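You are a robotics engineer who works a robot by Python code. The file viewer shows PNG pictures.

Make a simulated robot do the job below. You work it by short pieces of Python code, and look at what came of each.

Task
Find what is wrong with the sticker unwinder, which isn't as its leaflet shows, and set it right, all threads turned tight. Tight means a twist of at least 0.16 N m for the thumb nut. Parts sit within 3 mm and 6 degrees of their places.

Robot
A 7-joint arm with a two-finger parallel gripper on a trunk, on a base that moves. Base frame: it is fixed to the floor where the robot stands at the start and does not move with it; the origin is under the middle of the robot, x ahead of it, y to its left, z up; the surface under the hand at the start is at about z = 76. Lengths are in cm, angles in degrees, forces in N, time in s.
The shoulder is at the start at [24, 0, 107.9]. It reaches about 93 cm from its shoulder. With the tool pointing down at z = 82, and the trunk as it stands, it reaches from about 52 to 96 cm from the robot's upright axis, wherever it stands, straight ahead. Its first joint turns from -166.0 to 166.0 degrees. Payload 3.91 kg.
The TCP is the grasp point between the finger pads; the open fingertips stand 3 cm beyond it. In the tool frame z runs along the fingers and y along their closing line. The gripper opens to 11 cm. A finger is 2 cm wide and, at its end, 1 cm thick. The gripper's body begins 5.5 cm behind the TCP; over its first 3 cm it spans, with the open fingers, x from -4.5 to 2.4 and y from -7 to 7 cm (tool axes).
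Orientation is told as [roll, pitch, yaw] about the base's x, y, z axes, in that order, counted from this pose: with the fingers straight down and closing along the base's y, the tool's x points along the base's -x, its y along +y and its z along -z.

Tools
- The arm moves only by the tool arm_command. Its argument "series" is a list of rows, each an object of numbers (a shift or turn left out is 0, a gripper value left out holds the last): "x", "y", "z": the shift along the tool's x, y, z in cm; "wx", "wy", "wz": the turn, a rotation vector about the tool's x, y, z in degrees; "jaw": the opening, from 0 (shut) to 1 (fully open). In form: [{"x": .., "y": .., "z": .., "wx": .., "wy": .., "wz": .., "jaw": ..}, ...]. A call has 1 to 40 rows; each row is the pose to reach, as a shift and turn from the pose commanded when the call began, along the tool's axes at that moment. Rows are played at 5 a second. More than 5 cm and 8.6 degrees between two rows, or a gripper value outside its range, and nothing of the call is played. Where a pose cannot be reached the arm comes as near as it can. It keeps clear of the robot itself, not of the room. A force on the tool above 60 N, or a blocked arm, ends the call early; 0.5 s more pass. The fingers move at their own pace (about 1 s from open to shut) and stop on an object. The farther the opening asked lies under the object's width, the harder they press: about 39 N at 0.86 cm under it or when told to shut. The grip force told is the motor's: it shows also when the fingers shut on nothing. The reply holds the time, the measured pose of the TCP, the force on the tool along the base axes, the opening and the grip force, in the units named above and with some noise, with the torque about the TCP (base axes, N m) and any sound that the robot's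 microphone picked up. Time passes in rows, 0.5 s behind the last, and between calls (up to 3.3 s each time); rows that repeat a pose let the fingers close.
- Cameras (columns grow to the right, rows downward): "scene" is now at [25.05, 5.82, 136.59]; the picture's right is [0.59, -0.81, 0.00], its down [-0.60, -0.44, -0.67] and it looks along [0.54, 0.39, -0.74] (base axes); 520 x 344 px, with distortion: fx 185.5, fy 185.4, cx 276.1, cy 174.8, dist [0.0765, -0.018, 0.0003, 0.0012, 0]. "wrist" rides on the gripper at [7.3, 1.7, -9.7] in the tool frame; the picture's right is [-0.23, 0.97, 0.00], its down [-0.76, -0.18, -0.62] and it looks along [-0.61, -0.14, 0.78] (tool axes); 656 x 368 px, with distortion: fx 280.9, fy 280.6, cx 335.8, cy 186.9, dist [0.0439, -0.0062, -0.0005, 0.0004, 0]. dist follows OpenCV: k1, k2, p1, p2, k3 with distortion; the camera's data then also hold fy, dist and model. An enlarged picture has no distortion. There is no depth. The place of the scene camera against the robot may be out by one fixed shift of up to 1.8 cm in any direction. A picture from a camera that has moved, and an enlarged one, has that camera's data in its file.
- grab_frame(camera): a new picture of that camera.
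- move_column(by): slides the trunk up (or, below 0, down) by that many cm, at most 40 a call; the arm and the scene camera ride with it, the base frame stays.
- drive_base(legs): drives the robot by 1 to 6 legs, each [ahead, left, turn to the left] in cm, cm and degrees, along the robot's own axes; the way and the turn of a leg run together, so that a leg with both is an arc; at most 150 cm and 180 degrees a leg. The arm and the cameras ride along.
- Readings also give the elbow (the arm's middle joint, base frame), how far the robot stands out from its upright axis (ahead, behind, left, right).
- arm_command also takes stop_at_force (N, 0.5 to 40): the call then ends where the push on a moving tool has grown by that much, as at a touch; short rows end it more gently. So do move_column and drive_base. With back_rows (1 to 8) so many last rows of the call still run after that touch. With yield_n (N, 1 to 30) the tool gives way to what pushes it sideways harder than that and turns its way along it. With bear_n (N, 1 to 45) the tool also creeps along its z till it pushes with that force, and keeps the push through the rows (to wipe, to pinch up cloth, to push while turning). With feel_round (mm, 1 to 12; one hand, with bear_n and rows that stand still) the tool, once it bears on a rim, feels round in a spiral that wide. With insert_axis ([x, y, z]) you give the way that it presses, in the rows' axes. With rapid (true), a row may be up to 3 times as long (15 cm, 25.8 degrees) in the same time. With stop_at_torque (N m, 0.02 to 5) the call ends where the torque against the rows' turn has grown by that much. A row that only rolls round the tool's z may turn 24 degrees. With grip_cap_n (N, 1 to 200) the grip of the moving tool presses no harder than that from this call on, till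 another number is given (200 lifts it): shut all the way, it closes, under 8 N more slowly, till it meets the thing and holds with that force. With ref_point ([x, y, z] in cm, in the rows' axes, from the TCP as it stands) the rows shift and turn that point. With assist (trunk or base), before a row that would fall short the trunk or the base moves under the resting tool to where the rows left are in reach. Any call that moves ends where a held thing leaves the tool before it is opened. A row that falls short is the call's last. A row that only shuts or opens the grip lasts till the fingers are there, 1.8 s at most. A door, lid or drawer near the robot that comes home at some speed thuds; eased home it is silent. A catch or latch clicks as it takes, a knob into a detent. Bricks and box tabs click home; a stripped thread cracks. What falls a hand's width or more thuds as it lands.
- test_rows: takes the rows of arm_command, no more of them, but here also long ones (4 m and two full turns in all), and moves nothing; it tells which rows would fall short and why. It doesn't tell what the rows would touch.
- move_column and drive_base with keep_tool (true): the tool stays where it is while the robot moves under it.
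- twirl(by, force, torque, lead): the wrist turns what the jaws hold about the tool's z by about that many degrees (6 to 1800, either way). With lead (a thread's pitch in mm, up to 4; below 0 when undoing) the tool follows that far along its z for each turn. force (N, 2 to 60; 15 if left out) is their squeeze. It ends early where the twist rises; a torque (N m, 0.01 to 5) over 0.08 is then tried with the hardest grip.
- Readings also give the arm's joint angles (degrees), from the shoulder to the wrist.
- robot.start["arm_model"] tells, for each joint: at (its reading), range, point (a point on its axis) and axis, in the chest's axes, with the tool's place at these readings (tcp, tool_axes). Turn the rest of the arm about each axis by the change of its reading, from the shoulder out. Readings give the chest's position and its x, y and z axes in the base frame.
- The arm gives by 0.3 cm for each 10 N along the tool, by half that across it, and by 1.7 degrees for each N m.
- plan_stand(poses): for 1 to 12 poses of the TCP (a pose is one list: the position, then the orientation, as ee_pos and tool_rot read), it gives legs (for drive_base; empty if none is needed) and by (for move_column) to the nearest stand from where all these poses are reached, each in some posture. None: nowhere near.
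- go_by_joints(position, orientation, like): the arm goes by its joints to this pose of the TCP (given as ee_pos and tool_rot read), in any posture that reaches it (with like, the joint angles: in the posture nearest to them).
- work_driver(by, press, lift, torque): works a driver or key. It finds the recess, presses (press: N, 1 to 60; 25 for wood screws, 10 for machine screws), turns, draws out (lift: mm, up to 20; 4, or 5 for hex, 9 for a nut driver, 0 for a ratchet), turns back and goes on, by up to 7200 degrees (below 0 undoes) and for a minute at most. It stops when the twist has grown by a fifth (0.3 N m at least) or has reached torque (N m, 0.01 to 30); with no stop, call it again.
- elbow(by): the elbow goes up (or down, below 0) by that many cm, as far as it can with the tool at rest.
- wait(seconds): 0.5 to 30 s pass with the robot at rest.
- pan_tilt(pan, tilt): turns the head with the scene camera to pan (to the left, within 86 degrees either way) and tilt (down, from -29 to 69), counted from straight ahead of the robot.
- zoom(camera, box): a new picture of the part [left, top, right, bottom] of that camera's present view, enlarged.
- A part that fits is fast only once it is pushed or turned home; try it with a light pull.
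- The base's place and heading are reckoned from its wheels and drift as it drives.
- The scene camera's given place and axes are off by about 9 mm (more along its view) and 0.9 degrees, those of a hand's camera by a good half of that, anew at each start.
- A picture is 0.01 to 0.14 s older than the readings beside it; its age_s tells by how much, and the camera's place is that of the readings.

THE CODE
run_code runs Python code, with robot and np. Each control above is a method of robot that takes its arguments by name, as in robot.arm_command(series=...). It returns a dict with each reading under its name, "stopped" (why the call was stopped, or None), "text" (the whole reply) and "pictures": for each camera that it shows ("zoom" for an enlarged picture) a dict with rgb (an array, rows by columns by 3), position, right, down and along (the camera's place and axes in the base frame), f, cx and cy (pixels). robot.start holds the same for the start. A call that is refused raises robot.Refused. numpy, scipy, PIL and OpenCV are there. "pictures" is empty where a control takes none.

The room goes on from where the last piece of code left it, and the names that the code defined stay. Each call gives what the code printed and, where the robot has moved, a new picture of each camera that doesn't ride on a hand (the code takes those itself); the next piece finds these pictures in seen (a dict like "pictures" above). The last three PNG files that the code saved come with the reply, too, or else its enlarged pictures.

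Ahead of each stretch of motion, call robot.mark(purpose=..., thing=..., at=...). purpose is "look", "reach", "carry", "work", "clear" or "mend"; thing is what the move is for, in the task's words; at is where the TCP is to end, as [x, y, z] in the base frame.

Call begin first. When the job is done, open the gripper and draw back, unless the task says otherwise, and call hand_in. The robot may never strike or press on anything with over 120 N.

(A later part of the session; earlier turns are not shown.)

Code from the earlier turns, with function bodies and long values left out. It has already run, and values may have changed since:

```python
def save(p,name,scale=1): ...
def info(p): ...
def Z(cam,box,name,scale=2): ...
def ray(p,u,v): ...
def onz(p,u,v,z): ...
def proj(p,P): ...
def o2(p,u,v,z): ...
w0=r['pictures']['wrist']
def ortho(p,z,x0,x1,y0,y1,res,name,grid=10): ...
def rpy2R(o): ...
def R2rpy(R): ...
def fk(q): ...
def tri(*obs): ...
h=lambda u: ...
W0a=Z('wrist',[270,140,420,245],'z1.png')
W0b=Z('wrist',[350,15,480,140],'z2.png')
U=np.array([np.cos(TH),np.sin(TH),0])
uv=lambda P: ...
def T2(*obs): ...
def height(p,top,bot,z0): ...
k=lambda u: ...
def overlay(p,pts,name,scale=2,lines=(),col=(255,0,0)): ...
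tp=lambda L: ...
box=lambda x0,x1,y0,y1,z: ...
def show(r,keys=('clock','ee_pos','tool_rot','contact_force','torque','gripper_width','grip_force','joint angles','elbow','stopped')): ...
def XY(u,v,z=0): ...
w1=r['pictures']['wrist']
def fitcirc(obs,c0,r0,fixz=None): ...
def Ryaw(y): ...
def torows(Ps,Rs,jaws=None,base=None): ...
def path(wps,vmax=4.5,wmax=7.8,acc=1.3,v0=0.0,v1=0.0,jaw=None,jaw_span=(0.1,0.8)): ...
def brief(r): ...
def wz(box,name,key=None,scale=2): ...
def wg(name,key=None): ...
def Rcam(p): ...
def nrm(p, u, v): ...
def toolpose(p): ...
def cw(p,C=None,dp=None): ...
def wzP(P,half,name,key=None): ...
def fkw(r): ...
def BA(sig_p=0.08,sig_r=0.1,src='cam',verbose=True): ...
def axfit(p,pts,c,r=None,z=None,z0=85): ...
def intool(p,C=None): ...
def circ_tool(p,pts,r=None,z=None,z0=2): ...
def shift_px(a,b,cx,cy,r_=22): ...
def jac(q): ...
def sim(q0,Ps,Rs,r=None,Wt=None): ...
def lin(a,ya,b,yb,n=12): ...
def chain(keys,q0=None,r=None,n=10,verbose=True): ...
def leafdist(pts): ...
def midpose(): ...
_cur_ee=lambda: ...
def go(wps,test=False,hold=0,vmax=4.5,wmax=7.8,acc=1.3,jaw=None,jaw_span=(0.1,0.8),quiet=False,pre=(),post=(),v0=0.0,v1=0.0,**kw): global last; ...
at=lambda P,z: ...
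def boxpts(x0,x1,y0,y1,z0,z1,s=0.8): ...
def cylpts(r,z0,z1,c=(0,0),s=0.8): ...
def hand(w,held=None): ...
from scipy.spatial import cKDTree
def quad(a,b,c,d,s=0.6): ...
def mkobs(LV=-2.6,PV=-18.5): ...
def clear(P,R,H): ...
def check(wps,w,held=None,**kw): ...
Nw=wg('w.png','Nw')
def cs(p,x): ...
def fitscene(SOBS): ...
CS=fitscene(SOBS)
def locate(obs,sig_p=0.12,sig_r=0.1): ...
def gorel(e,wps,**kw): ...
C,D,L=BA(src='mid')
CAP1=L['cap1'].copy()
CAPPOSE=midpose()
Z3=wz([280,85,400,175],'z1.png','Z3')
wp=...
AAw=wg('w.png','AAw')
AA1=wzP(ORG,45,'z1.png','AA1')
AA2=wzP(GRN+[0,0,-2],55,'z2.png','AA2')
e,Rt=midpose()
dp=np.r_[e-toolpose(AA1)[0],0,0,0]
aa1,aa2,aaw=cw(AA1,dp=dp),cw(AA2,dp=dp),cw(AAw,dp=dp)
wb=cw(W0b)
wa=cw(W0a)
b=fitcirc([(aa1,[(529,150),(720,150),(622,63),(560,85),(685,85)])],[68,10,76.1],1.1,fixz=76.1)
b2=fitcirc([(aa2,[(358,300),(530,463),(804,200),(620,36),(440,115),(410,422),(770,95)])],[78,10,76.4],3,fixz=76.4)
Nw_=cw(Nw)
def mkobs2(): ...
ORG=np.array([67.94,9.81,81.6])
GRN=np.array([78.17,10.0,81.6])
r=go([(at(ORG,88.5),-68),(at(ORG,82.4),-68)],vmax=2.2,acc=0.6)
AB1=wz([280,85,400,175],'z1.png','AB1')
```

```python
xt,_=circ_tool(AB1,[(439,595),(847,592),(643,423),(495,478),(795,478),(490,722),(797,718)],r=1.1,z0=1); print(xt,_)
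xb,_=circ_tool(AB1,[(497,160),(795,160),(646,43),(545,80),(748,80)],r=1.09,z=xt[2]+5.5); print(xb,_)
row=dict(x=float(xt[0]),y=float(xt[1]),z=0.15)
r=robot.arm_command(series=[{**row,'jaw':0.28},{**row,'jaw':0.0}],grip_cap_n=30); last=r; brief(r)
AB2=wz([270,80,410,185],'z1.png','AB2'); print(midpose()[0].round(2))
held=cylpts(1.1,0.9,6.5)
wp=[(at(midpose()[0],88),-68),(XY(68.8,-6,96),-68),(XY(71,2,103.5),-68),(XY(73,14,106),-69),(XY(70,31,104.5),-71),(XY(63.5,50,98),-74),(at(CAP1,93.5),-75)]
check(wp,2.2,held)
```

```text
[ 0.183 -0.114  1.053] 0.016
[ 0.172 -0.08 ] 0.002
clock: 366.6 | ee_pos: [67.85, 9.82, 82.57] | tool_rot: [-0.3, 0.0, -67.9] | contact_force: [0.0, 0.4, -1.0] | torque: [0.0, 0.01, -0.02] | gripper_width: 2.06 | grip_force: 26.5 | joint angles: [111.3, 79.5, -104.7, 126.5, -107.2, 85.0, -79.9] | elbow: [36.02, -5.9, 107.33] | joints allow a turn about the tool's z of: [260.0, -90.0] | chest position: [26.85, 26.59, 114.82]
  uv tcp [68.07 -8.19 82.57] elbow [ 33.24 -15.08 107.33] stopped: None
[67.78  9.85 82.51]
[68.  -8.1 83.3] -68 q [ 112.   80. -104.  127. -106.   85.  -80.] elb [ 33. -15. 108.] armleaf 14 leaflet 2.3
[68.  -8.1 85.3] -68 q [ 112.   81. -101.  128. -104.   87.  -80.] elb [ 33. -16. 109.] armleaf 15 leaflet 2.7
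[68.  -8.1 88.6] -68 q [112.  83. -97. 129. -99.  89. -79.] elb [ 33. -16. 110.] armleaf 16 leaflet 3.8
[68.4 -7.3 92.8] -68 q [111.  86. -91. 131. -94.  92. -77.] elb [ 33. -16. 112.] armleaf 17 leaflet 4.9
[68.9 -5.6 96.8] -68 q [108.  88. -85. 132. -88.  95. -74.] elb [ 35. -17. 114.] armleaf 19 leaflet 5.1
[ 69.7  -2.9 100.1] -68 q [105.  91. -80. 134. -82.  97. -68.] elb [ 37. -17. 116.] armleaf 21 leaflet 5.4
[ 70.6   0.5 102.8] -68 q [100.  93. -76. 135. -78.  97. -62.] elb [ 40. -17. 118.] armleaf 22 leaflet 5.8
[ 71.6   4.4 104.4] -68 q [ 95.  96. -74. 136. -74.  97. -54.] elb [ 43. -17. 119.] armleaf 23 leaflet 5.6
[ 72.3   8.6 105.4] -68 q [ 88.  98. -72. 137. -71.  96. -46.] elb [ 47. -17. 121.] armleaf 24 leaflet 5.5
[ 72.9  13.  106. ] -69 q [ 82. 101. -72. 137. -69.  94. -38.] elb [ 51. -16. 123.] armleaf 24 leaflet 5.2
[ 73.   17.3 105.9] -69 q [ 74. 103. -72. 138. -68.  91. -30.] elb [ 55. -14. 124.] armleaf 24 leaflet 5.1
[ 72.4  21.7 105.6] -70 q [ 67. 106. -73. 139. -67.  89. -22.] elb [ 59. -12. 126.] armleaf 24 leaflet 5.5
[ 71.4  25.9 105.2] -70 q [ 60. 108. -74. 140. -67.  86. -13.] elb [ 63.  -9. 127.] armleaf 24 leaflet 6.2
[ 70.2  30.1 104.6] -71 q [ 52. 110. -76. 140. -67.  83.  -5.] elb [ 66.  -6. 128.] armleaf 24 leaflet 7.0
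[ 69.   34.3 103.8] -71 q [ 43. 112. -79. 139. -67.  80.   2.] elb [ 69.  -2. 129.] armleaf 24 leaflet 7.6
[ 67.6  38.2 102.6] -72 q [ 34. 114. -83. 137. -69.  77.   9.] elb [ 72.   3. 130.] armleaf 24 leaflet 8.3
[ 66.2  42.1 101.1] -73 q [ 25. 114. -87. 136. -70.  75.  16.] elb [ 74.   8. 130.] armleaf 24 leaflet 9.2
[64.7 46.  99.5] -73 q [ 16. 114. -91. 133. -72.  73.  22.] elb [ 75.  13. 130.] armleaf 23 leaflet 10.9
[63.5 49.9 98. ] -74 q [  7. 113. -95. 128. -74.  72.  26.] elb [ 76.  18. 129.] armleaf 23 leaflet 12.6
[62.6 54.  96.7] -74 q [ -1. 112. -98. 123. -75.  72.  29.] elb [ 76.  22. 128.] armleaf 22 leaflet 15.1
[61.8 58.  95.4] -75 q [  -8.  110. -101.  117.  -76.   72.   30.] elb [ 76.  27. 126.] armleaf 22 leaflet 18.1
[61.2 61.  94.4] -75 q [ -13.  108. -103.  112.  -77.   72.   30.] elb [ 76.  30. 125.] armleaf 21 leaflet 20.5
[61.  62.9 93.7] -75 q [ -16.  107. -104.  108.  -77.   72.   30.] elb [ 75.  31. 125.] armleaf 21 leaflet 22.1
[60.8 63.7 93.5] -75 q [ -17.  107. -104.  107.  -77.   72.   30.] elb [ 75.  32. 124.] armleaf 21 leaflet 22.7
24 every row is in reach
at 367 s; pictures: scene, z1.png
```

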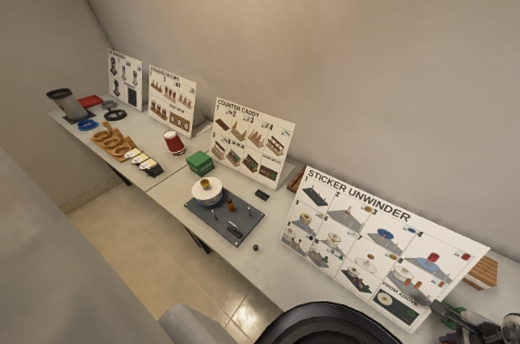

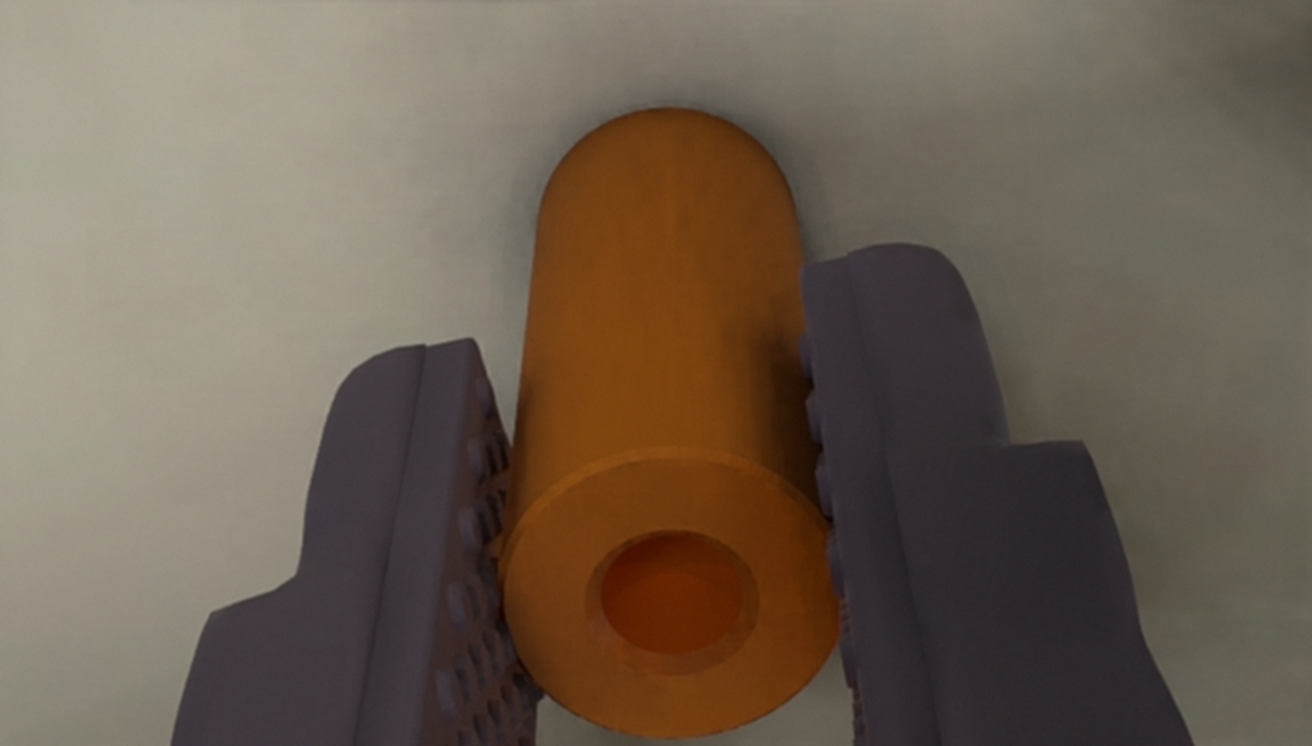

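```python
robot.mark(purpose='carry',thing='orange roller: onto the front post',at=[42.2,77.3,83.6])
wp[-1]=(XY(61.1,62,95),-75); wp.append((at(CAP1,92.2),-75))
r=go(wp)
ACw=wg('w.png','ACw'); AC1=wz([270,50,410,185],'z1.png','AC1'); AC2=wz([400,60,520,200],'z2.png','AC2'); print(midpose()[0].round(2))
```

```text
clock: 371.9 | ee_pos: [41.9, 77.39, 92.26] | tool_rot: [-0.1, 0.0, -75.0] | contact_force: [-0.9, -0.9, 0.4] | torque: [0.02, 0.02, -0.02] | gripper_width: 2.06 | grip_force: 27.1 | joint angles: [-16.5, 99.8, -100.4, 106.8, -83.4, 77.2, 31.5] | elbow: [65.27, 50.87, 120.47] | joints allow a turn about the tool's z of: [150.0, -200.0] | chest position: [26.87, 26.6, 114.85]
  uv tcp [60.61 63.8  92.26] elbow [ 76.27  32.11 120.47] stopped: None
[41.86 77.38 92.38]
at 372 s; pictures: scene, w.png, z1.png, z2.png
```

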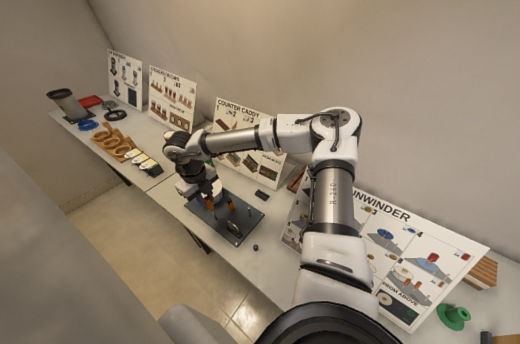

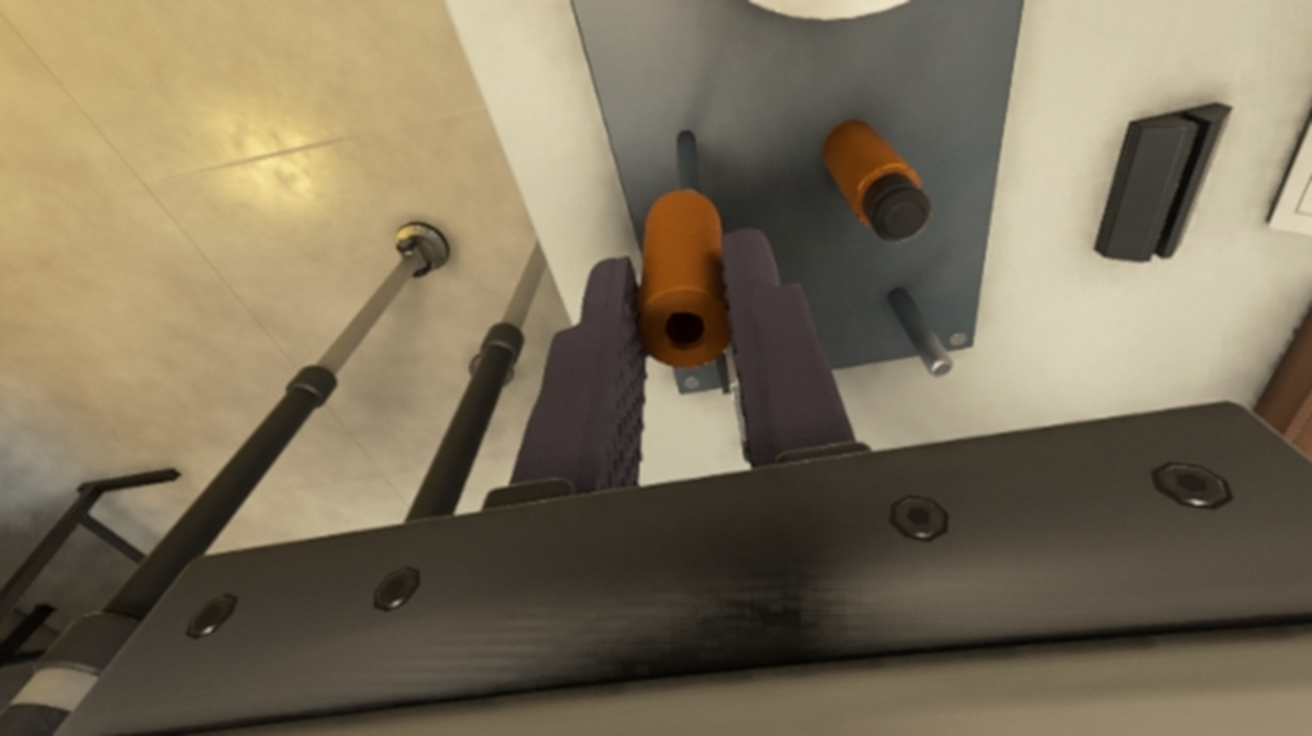

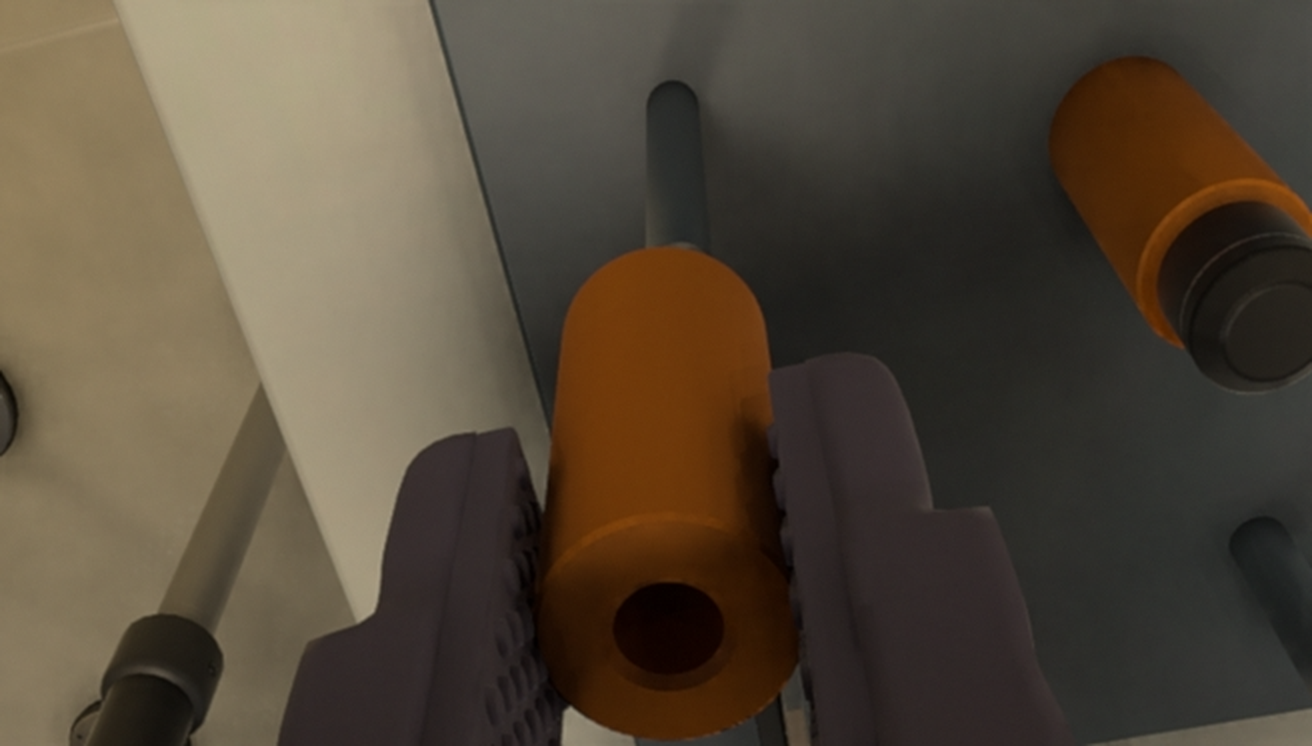

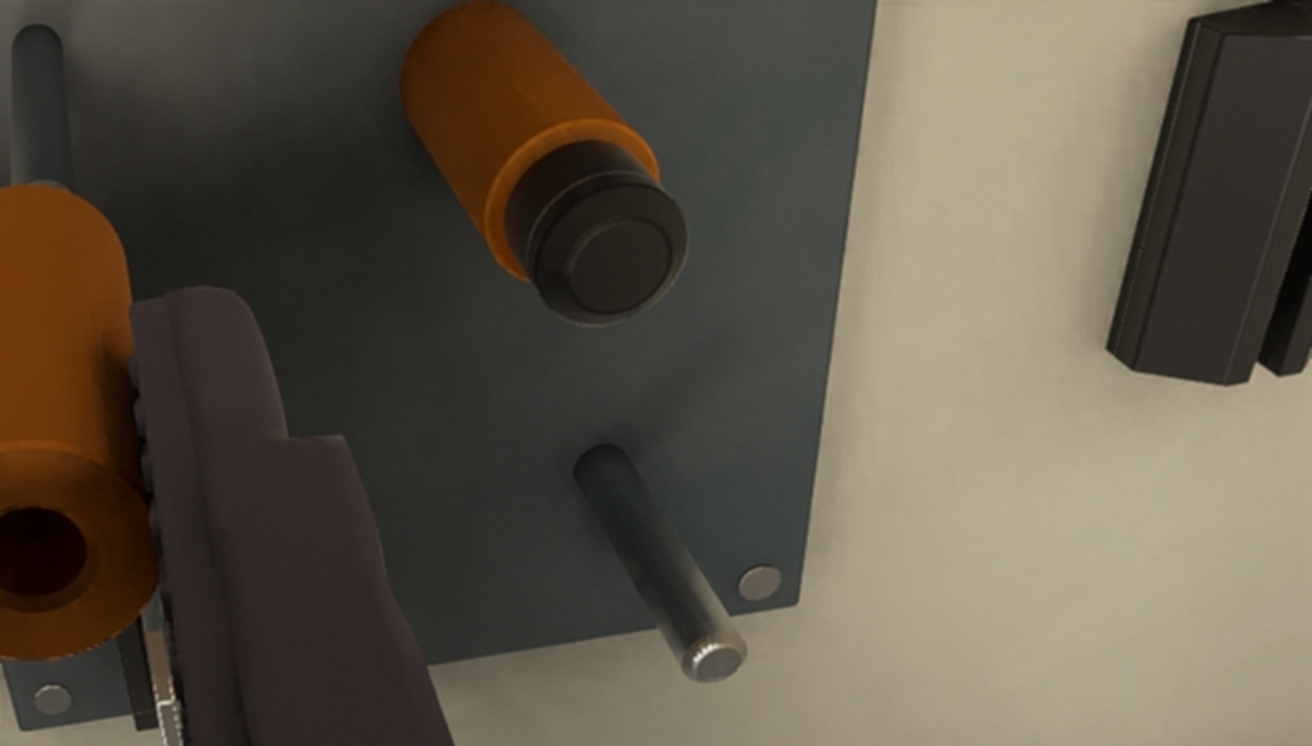

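```python
xt,_=circ_tool(AB2,[(502,597),(672,739),(670,447),(548,700),(800,700),(545,490),(795,492)],r=1.1,z0=1); print('top',xt,_)
xb,_=circ_tool(AB2,[(540,207),(797,207),(668,107),(582,140),(757,140)],r=1.09,z=xt[2]+5.5); print('bottom',xb,_)
xb2,_=circ_tool(AC1,[(563,325),(767,325),(665,247),(596,273),(735,273)],r=1.09,z=xt[2]+5.5); print('bottom now',xb2,_)
L['p1base']=at(CAP1,77.15)
e,Rt=locate([(AC2,'cap2',620,266),(AC2,'post3',716,663),(AC2,'scr_br',760,582),(AC2,'scr_fr',52,699),(AC1,'p1base',673,105)]); print(e.round(2),R2rpy(Rt).round(2))
tgt=CAP1-Ryaw(-75)@np.array([xb[0],xb[1],0]); print('shift',(tgt-e)[:2].round(2))
r=gorel(e,[(at(tgt,91.2),-75),(at(tgt,83.0),-75)],vmax=0.5,acc=0.25,stop_at_force=7)
AD1=wz([270,50,410,185],'z1.png','AD1'); print(midpose()[0].round(2))
Sr=Z('scene',[195,185,250,235],'z3.png')
```

```text
top [-0.133 -0.002  0.984] 0.028
bottom [-0.12   0.033] 0.009
bottom now [-0.113  0.025] 0.024
locate [ 0.04  0.02 -0.04  0.03 -0.03  0.02] res 0.9
[41.9  77.4  92.34] [-1.000e-01 -2.000e-02 -7.494e+01]
shift [0.19 0.04]
clock: 376.6 | ee_pos: [42.14, 77.5, 83.63] | tool_rot: [0.1, 0.0, -75.0] | contact_force: [0.6, -0.9, 1.2] | torque: [0.0, -0.02, 0.01] | gripper_width: 2.06 | grip_force: 26.3 | joint angles: [-18.5, 93.3, -108.5, 104.3, -91.5, 71.3, 32.3] | elbow: [64.58, 51.54, 115.86] | joints allow a turn about the tool's z of: [140.0, -200.0] | chest position: [26.86, 26.6, 114.84] | stopped in row 21: the force on the tool changed by as much as was asked; the commanded pose now lies on the row's line, as far along as the tool got
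  uv tcp [60.87 63.85 83.63] elbow [ 75.78  32.94 115.86] stopped: stopped in row 21: the force on the tool changed by as much as was asked; the commanded pose now lies on the row's line, as far along as the tool got
[42.06 77.46 83.65]
at 377 s; pictures: scene, z1.png, z3.png
```

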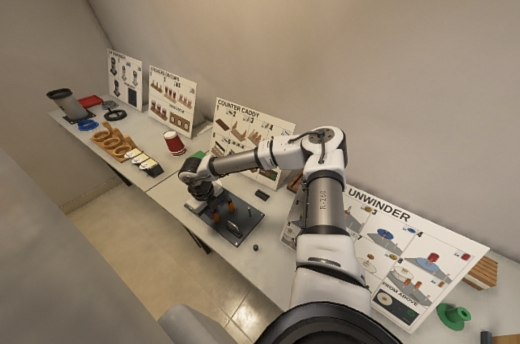

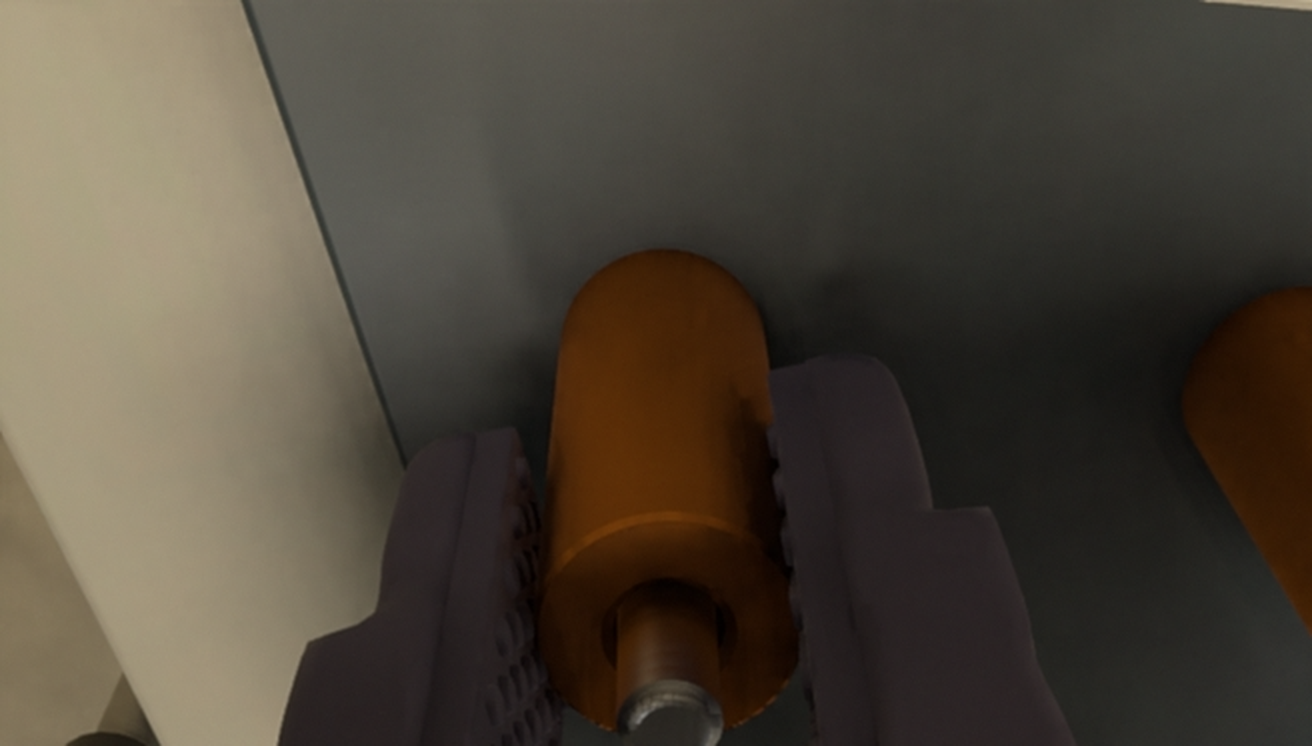

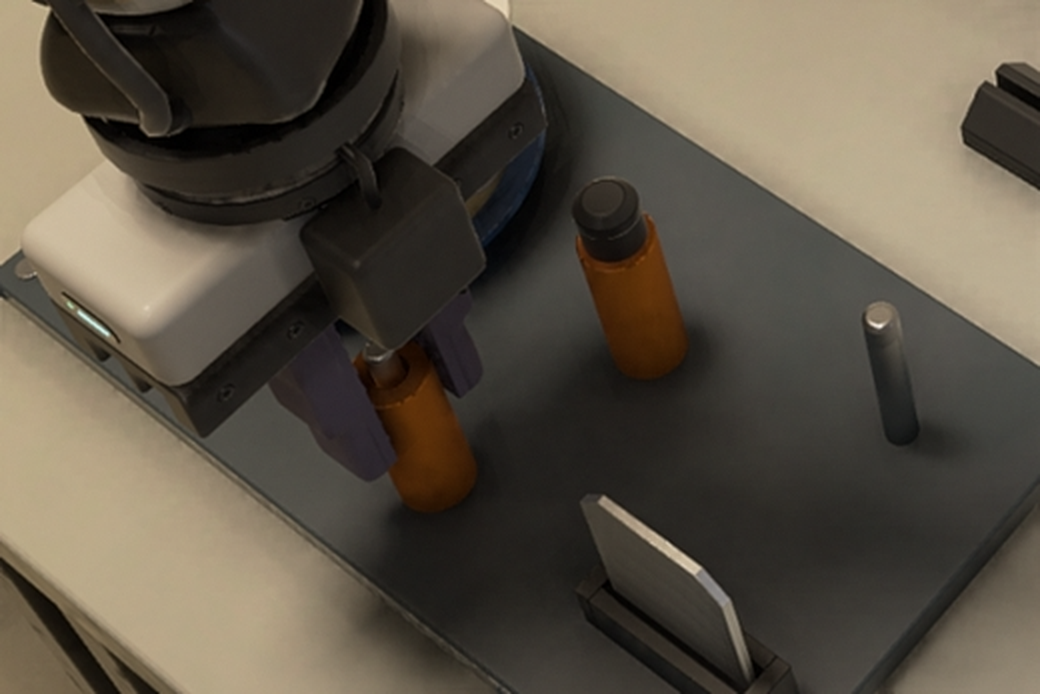

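```python
robot.mark(purpose='clear',thing='orange roller',at=[42.1,77.4,88.5])
r=robot.arm_command(series=[dict(jaw=0.32)]); last=r
robot.mark(purpose='reach',thing='black cap',at=[47.4,58.8,79.5])
p0=midpose()[0]
wp=[(at(p0,87.6),-75),(XY(60.9,60,90),-74.5),(XY(61,49,89.3),-72),(at(CAPPOSE[0],84.5),-70),(at(CAPPOSE[0],79.8),-70)]
r=go(wp,vmax=3.3,acc=0.8)
AE1=wz([280,85,400,175],'z1.png','AE1'); print(midpose()[0].round(2))
Sr=Z('scene',[185,180,245,235],'z3.png')
```

```text
clock: 380.4 | ee_pos: [47.57, 58.74, 79.58] | tool_rot: [-0.1, 0.1, -70.1] | contact_force: [0.1, 0.3, -0.4] | torque: [-0.02, -0.03, 0.04] | gripper_width: 3.57 | grip_force: 0.1 | joint angles: [7.3, 94.4, -119.6, 133.6, -108.2, 65.7, 33.9] | elbow: [71.85, 36.84, 116.0] | joints allow a turn about the tool's z of: [160.0, -220.0] | chest position: [26.87, 26.61, 114.85]
  uv tcp [61.23 44.32 79.58] elbow [ 78.97  16.85 116.  ] stopped: None
[47.55 58.73 79.63]
at 380 s; pictures: scene, z1.png, z3.png
```

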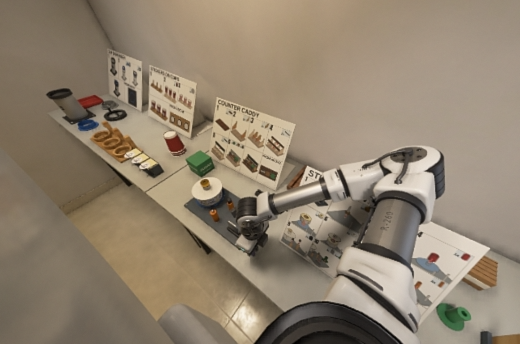

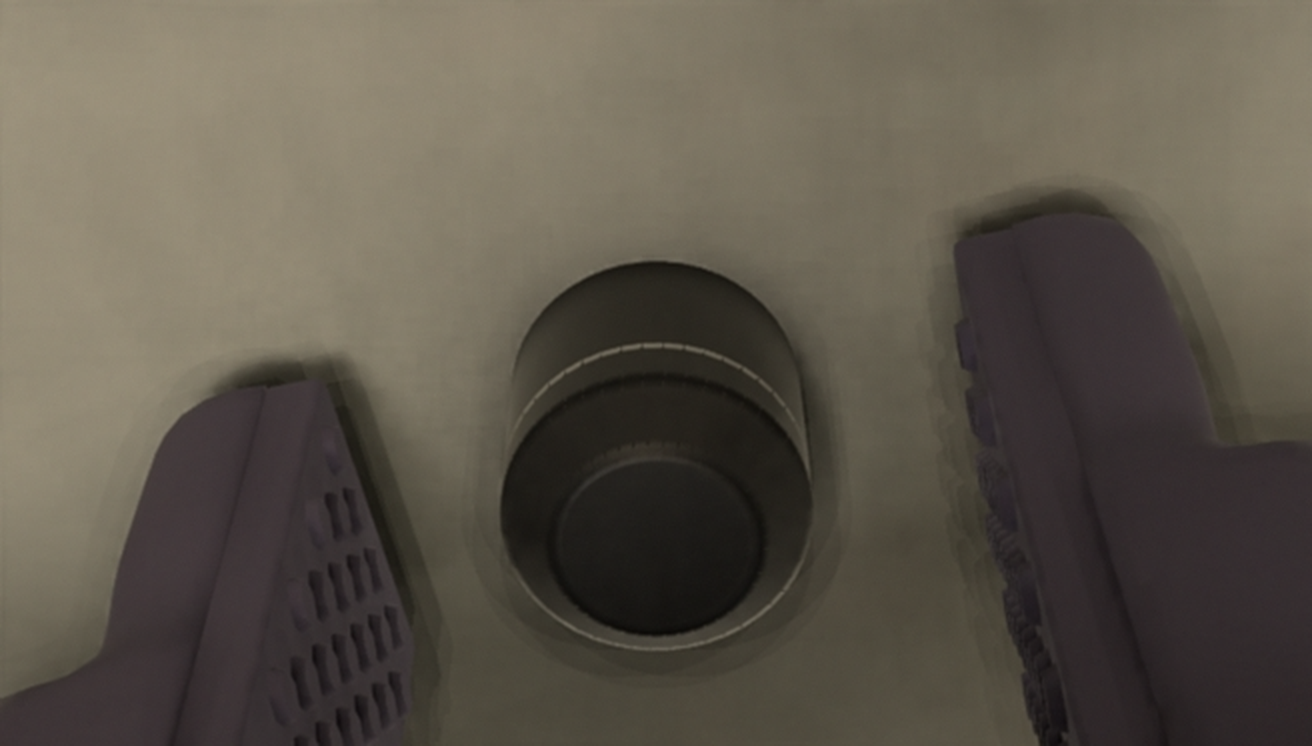

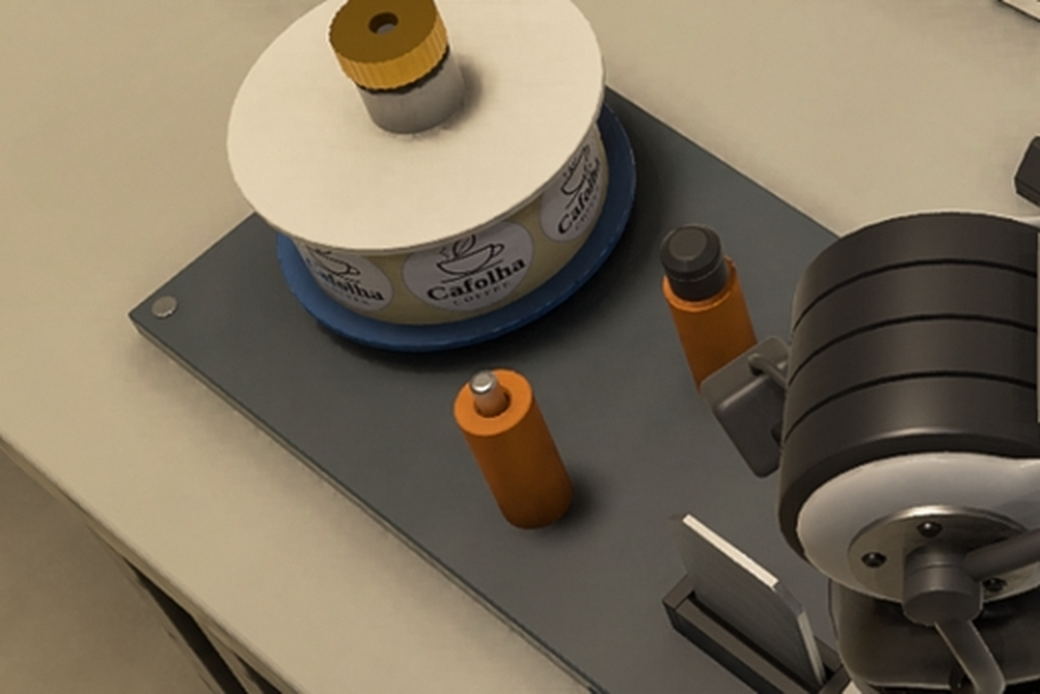

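```python
capside=lambda p,pts: circ_tool(p,pts,r=0.89,z0=1.9)
print('as first held',capside(Z3,[(515,555),(675,692),(670,421),(563,655),(790,655),(560,460),(780,460)]))
x,_=capside(AE1,[(500,510),(813,508),(657,650),(657,377),(550,615),(765,612),(545,420),(768,420)]); print(x,_)
row=dict(x=float(x[0]),y=float(x[1]),z=0.1)
r=robot.arm_command(series=[{**row,'jaw':0.25},{**row,'jaw':0.0}],grip_cap_n=45); last=r; brief(r)
robot.mark(purpose='carry',thing='black cap: onto the front post',at=[42.2,77.3,86.3])
p0=midpose()[0]
wp=[(at(p0,84.5),-70),(XY(61,49,89.6),-72),(XY(60.9,60,90.4),-74.5),(at(CAP1,88.9),-75)]
r=go(wp,vmax=3.3,acc=0.8)
AF1=wz([280,85,400,175],'z1.png','AF1'); AF2=wz([330,70,520,225],'z2.png','AF2'); print(midpose()[0].round(2))
```

```text
as first held (array([-0.021,  0.018,  1.799]), np.float64(0.026))
[ 0.085 -0.056  2.129] 0.007
clock: 381.3 | ee_pos: [47.41, 58.82, 79.5] | tool_rot: [-0.1, 0.1, -70.1] | contact_force: [-0.5, 0.3, 0.6] | torque: [0.01, 0.04, -0.02] | gripper_width: 1.72 | grip_force: 38.6 | joint angles: [7.0, 94.2, -119.7, 133.5, -108.3, 65.7, 34.1] | elbow: [71.79, 37.09, 115.79] | joints allow a turn about the tool's z of: [160.0, -220.0] | chest position: [26.87, 26.61, 114.85]
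  uv tcp [61.1  44.44 79.5 ] elbow [ 78.97  17.11 115.79] stopped: None
clock: 384.2 | ee_pos: [42.06, 77.48, 88.87] | tool_rot: [0.2, -0.1, -74.8] | contact_force: [-0.3, 0.3, 0.1] | torque: [-0.02, 0.0, 0.04] | gripper_width: 1.72 | grip_force: 39.4 | joint angles: [-17.3, 97.6, -103.9, 106.1, -86.4, 74.9, 31.5] | elbow: [64.72, 50.77, 118.77] | joints allow a turn about the tool's z of: [140.0, -200.0] | chest position: [26.87, 26.61, 114.85]
  uv tcp [60.79 63.85 88.87] elbow [ 75.71  32.16 118.77] stopped: None
[42.15 77.48 88.92]
at 384 s; pictures: scene, z1.png, z2.png
```

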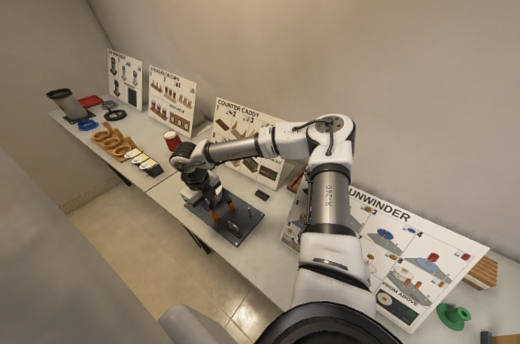

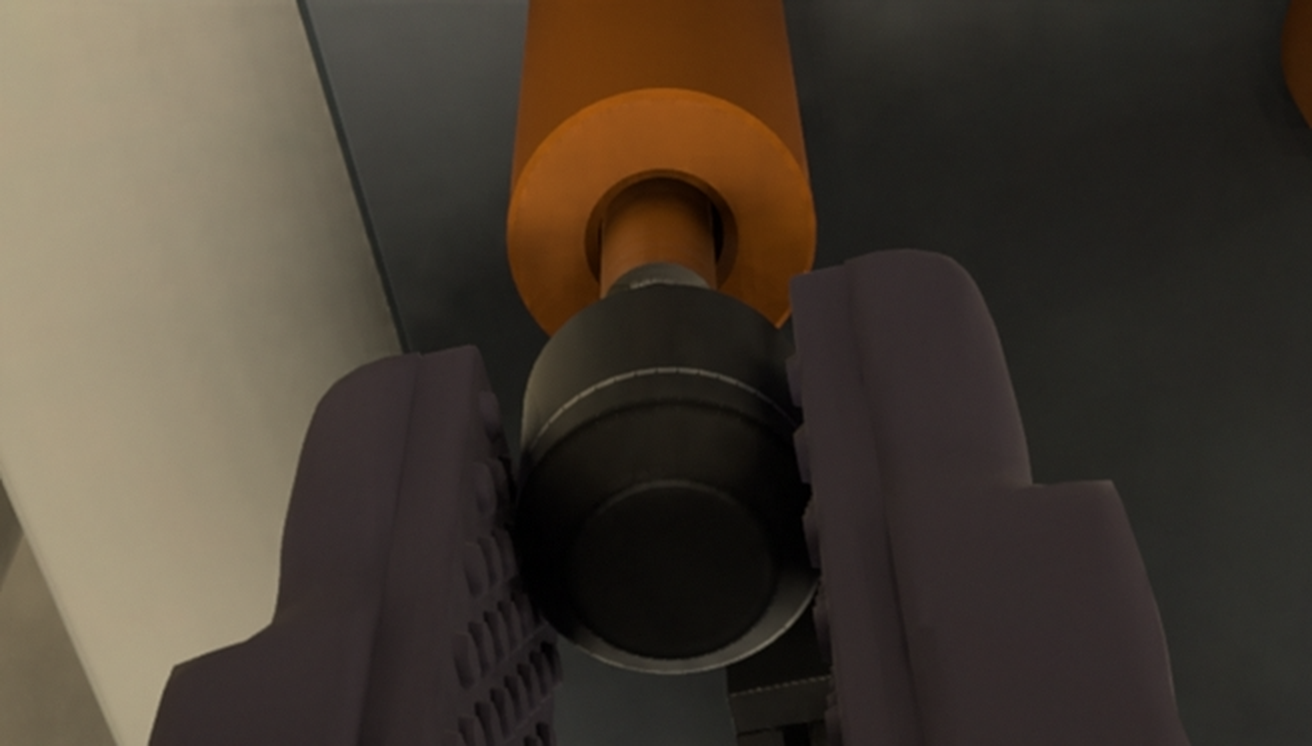

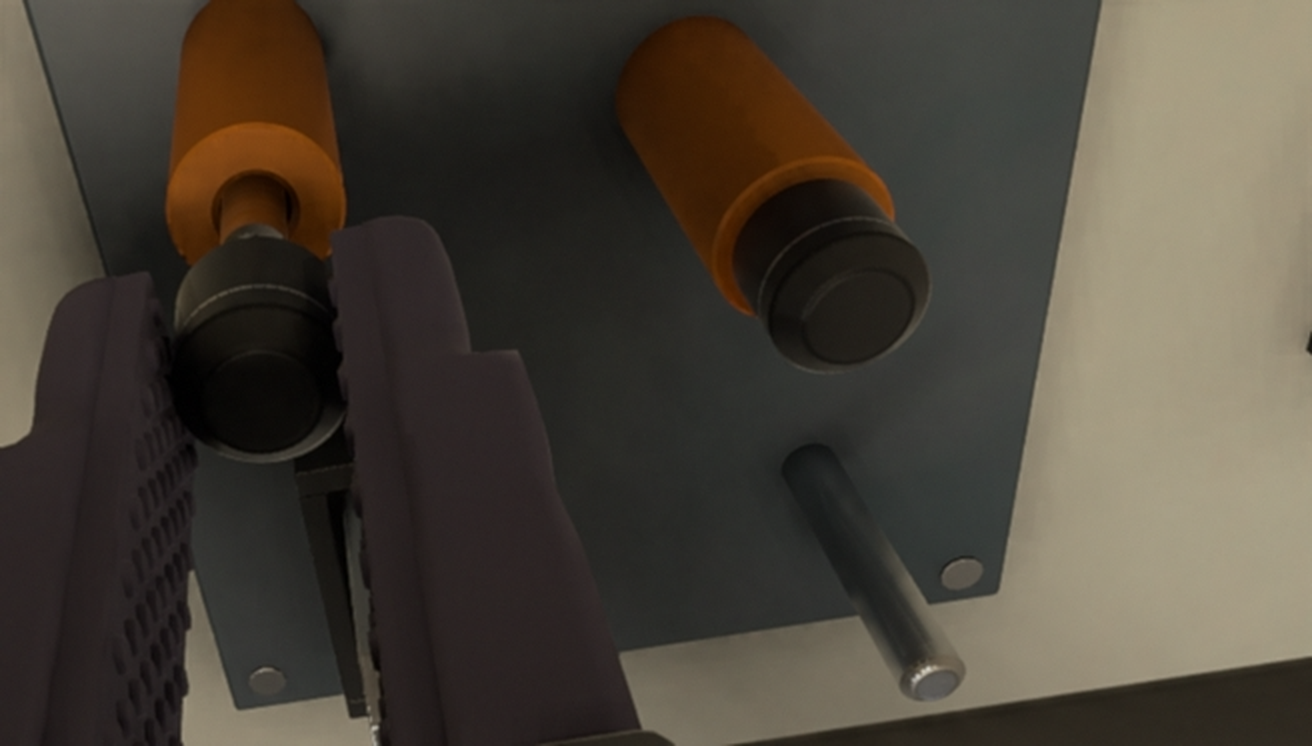

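```python
x,_=capside(AF1,[(517,535),(672,673),(670,402),(560,635),(790,632),(560,441),(780,441)]); print(x,_)
e,Rt=locate([(AF2,'cap2',858,316),(AF2,'post3',936,684),(AF2,'scr_br',962,573),(AF2,'scr_fr',267,681)]); print(e.round(2),R2rpy(Rt).round(2))
tgt=CAP1-Ryaw(-75)@np.array([-0.02,0.01,0]); print('shift',(tgt-e)[:2].round(2))
robot.mark(purpose='work',thing='black cap: press it home on the post',at=[42.2,77.3,86.4])
r=gorel(e,[(at(tgt,88.1),-75),(at(tgt,85.8),-75)],vmax=0.3,acc=0.2,stop_at_force=12)
AG1=wz([280,85,400,175],'z1.png','AG1'); print(midpose()[0].round(2))
Sr=Z('scene',[200,188,240,222],'z3.png')
```

```text
[0.01  0.021 1.957] 0.017
locate [ 0.03 -0.07  0.04  0.01 -0.04  0.01] res 0.4
[42.17 77.42 88.97] [  0.17  -0.13 -74.78]
shift [-0.03 -0.07]
clock: 387.4 | ee_pos: [42.18, 77.36, 86.54] | tool_rot: [0.0, 0.1, -75.0] | contact_force: [2.7, 1.8, 3.7] | torque: [0.07, -0.06, 0.01] | gripper_width: 1.72 | grip_force: 39.0 | joint angles: [-17.6, 95.6, -106.1, 105.7, -88.9, 72.9, 32.2] | elbow: [65.11, 51.36, 117.39] | joints allow a turn about the tool's z of: [140.0, -200.0] | chest position: [26.86, 26.6, 114.84] | heard: snap | stopped in row 12: the force on the tool changed by as much as was asked; the commanded pose now lies on the row's line, as far along as the tool got
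  uv tcp [60.88 63.7  86.54] elbow [ 76.24  32.63 117.39] stopped: stopped in row 12: the force on the tool changed by as much as was asked; the commanded pose now lies on the row's line, as far along as the tool got
[42.09 77.41 86.53]
at 387 s; pictures: scene, z1.png, z3.png
```

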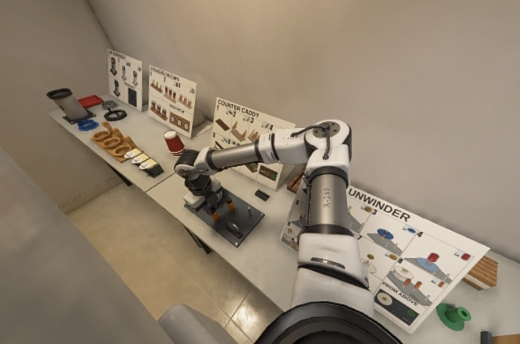

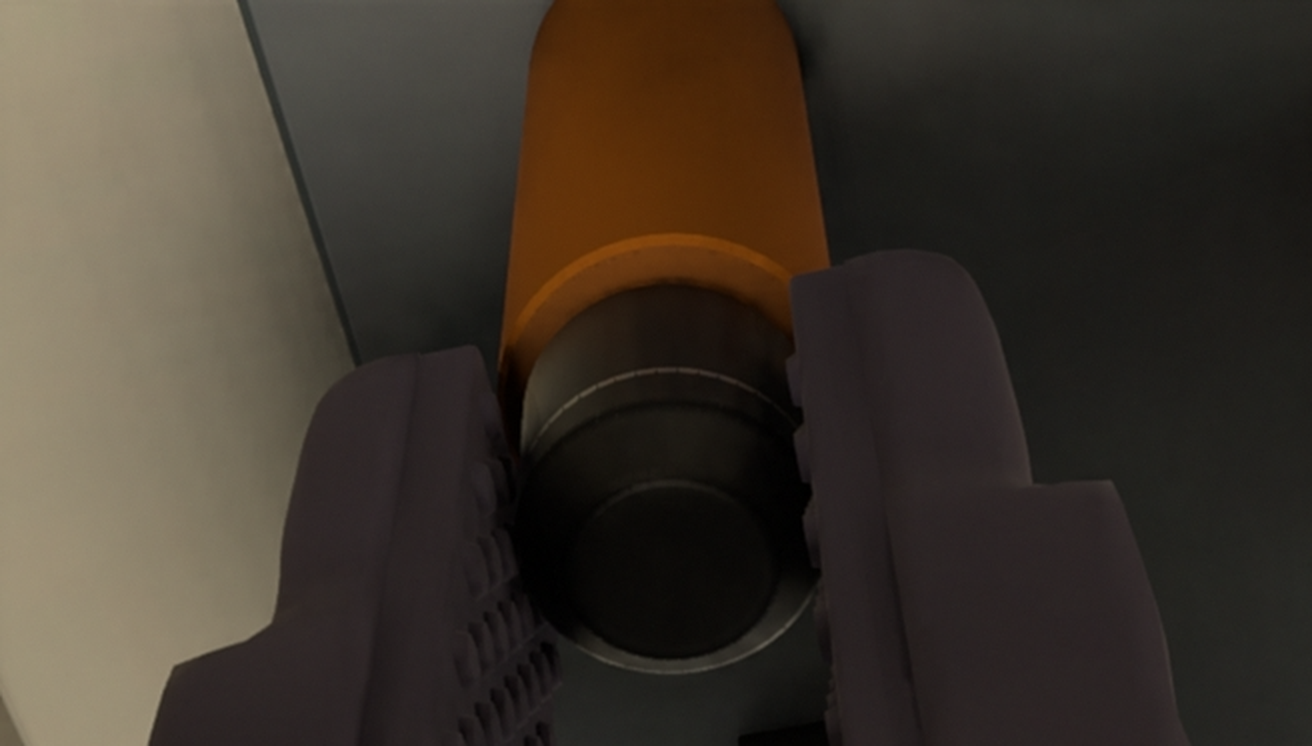

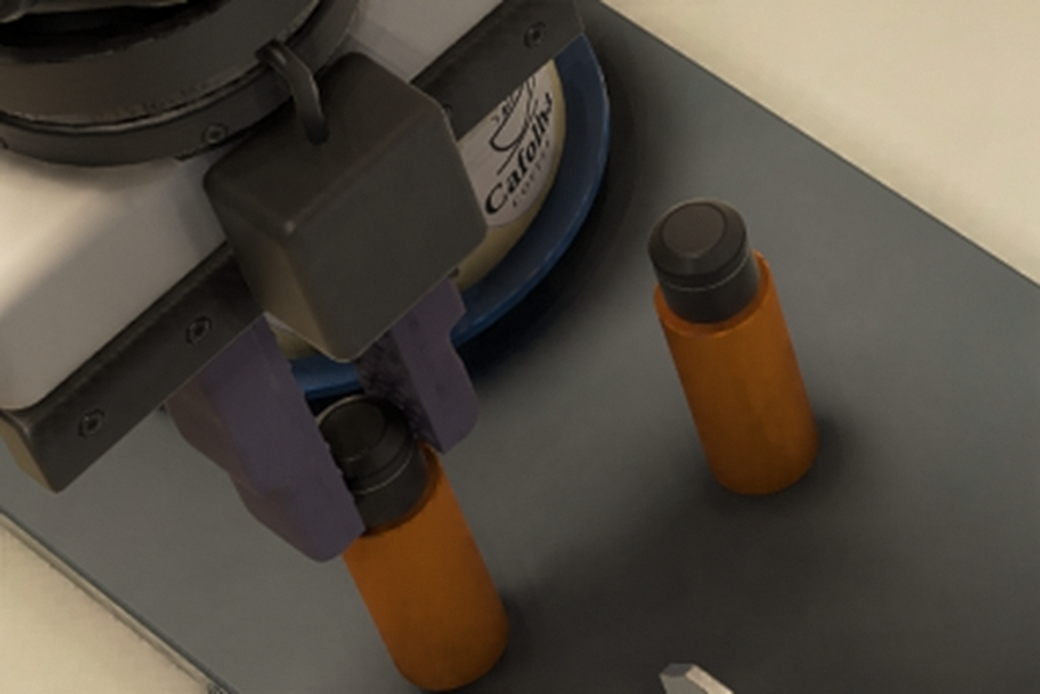

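```python
s5=cs(Sr,CS); print('cap1 top',axfit(s5,[(358,430)],CAP1,r=0,z0=84.7),'cap2 top',axfit(s5,[(694,231)],L['cap2'],r=0,z0=84.7))
q=intool(ACw); print('bar corners',o2(q,200,557,5.5)*[1,-1,-1],o2(q,1230,402,5.5)*[1,-1,-1])
for yaw in (25,20,15,10,5,0,-150,-155,-160,-165,-170,-175):
    out=[]
    for z in (83,83.3):
        b=clear(at(GRN,z),Ryaw(yaw),hand(4.2)); out+=[b['leaflet'],b['rack']]
    print(yaw,out,'up',min(clear(at(GRN,z),Ryaw(yaw),hand(4.2))['leaflet'] for z in (86,90,94,98,102)))
```

```text
cap1 top (array([84.83]), np.float64(0.009)) cap2 top (array([84.82]), np.float64(0.054))
bar corners [ 2.26 -5.44 -5.5 ] [ 2.24  5.45 -5.5 ]
25 [1.4, 1.3, 1.5, 1.3] up 1.3
20 [1.5, 1.4, 1.5, 1.4] up 1.6
15 [1.5, 1.6, 1.6, 1.6] up 1.8
10 [1.4, 1.5, 1.5, 1.5] up 1.8
5 [1.6, 1.4, 1.6, 1.4] up 1.6
0 [1.4, 1.2, 1.5, 1.2] up 1.6
-150 [1.4, 0.6, 1.5, 0.6] up 1.6
-155 [1.6, 1.0, 1.6, 1.0] up 1.6
-160 [1.4, 1.3, 1.5, 1.3] up 1.8
-165 [1.5, 1.6, 1.5, 1.6] up 1.9
-170 [1.6, 1.5, 1.6, 1.5] up 1.7
-175 [1.3, 1.4, 1.3, 1.4] up 1.4
at 387 s; pictures: none, as the robot has not moved
```

```python
Sw=Z('scene',[160,130,240,200],'z1.png'); sw=cs(Sw,CS)
P,Rr,pts,axs=fk(last['joint angles']); Cc=np.array(last['chest axes']).T; c0=np.array(last['chest position'])
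e,Rt=midpose(); W6=e-Rt[:,2]*20.5; a6=Cc@axs[5]; print(W6.round(1),a6.round(2))
b6=np.cross(a6,[0,0,1]); ang=np.linspace(0,2*np.pi,40)
ring=lambda d,r_: [W6+a6*d+r_*(np.cos(t)*b6+np.sin(t)*np.array([0,0,1])) for t in ang]
overlay(sw,[W6+a6*d for d in range(-8,9)],'z1.png',2,[ring(5,4.5),ring(-5,4.5)])
```

```text
[ 42.1  77.4 107. ] [-0.68 -0.73 -0.  ]
at 387 s; pictures: z1.png
```

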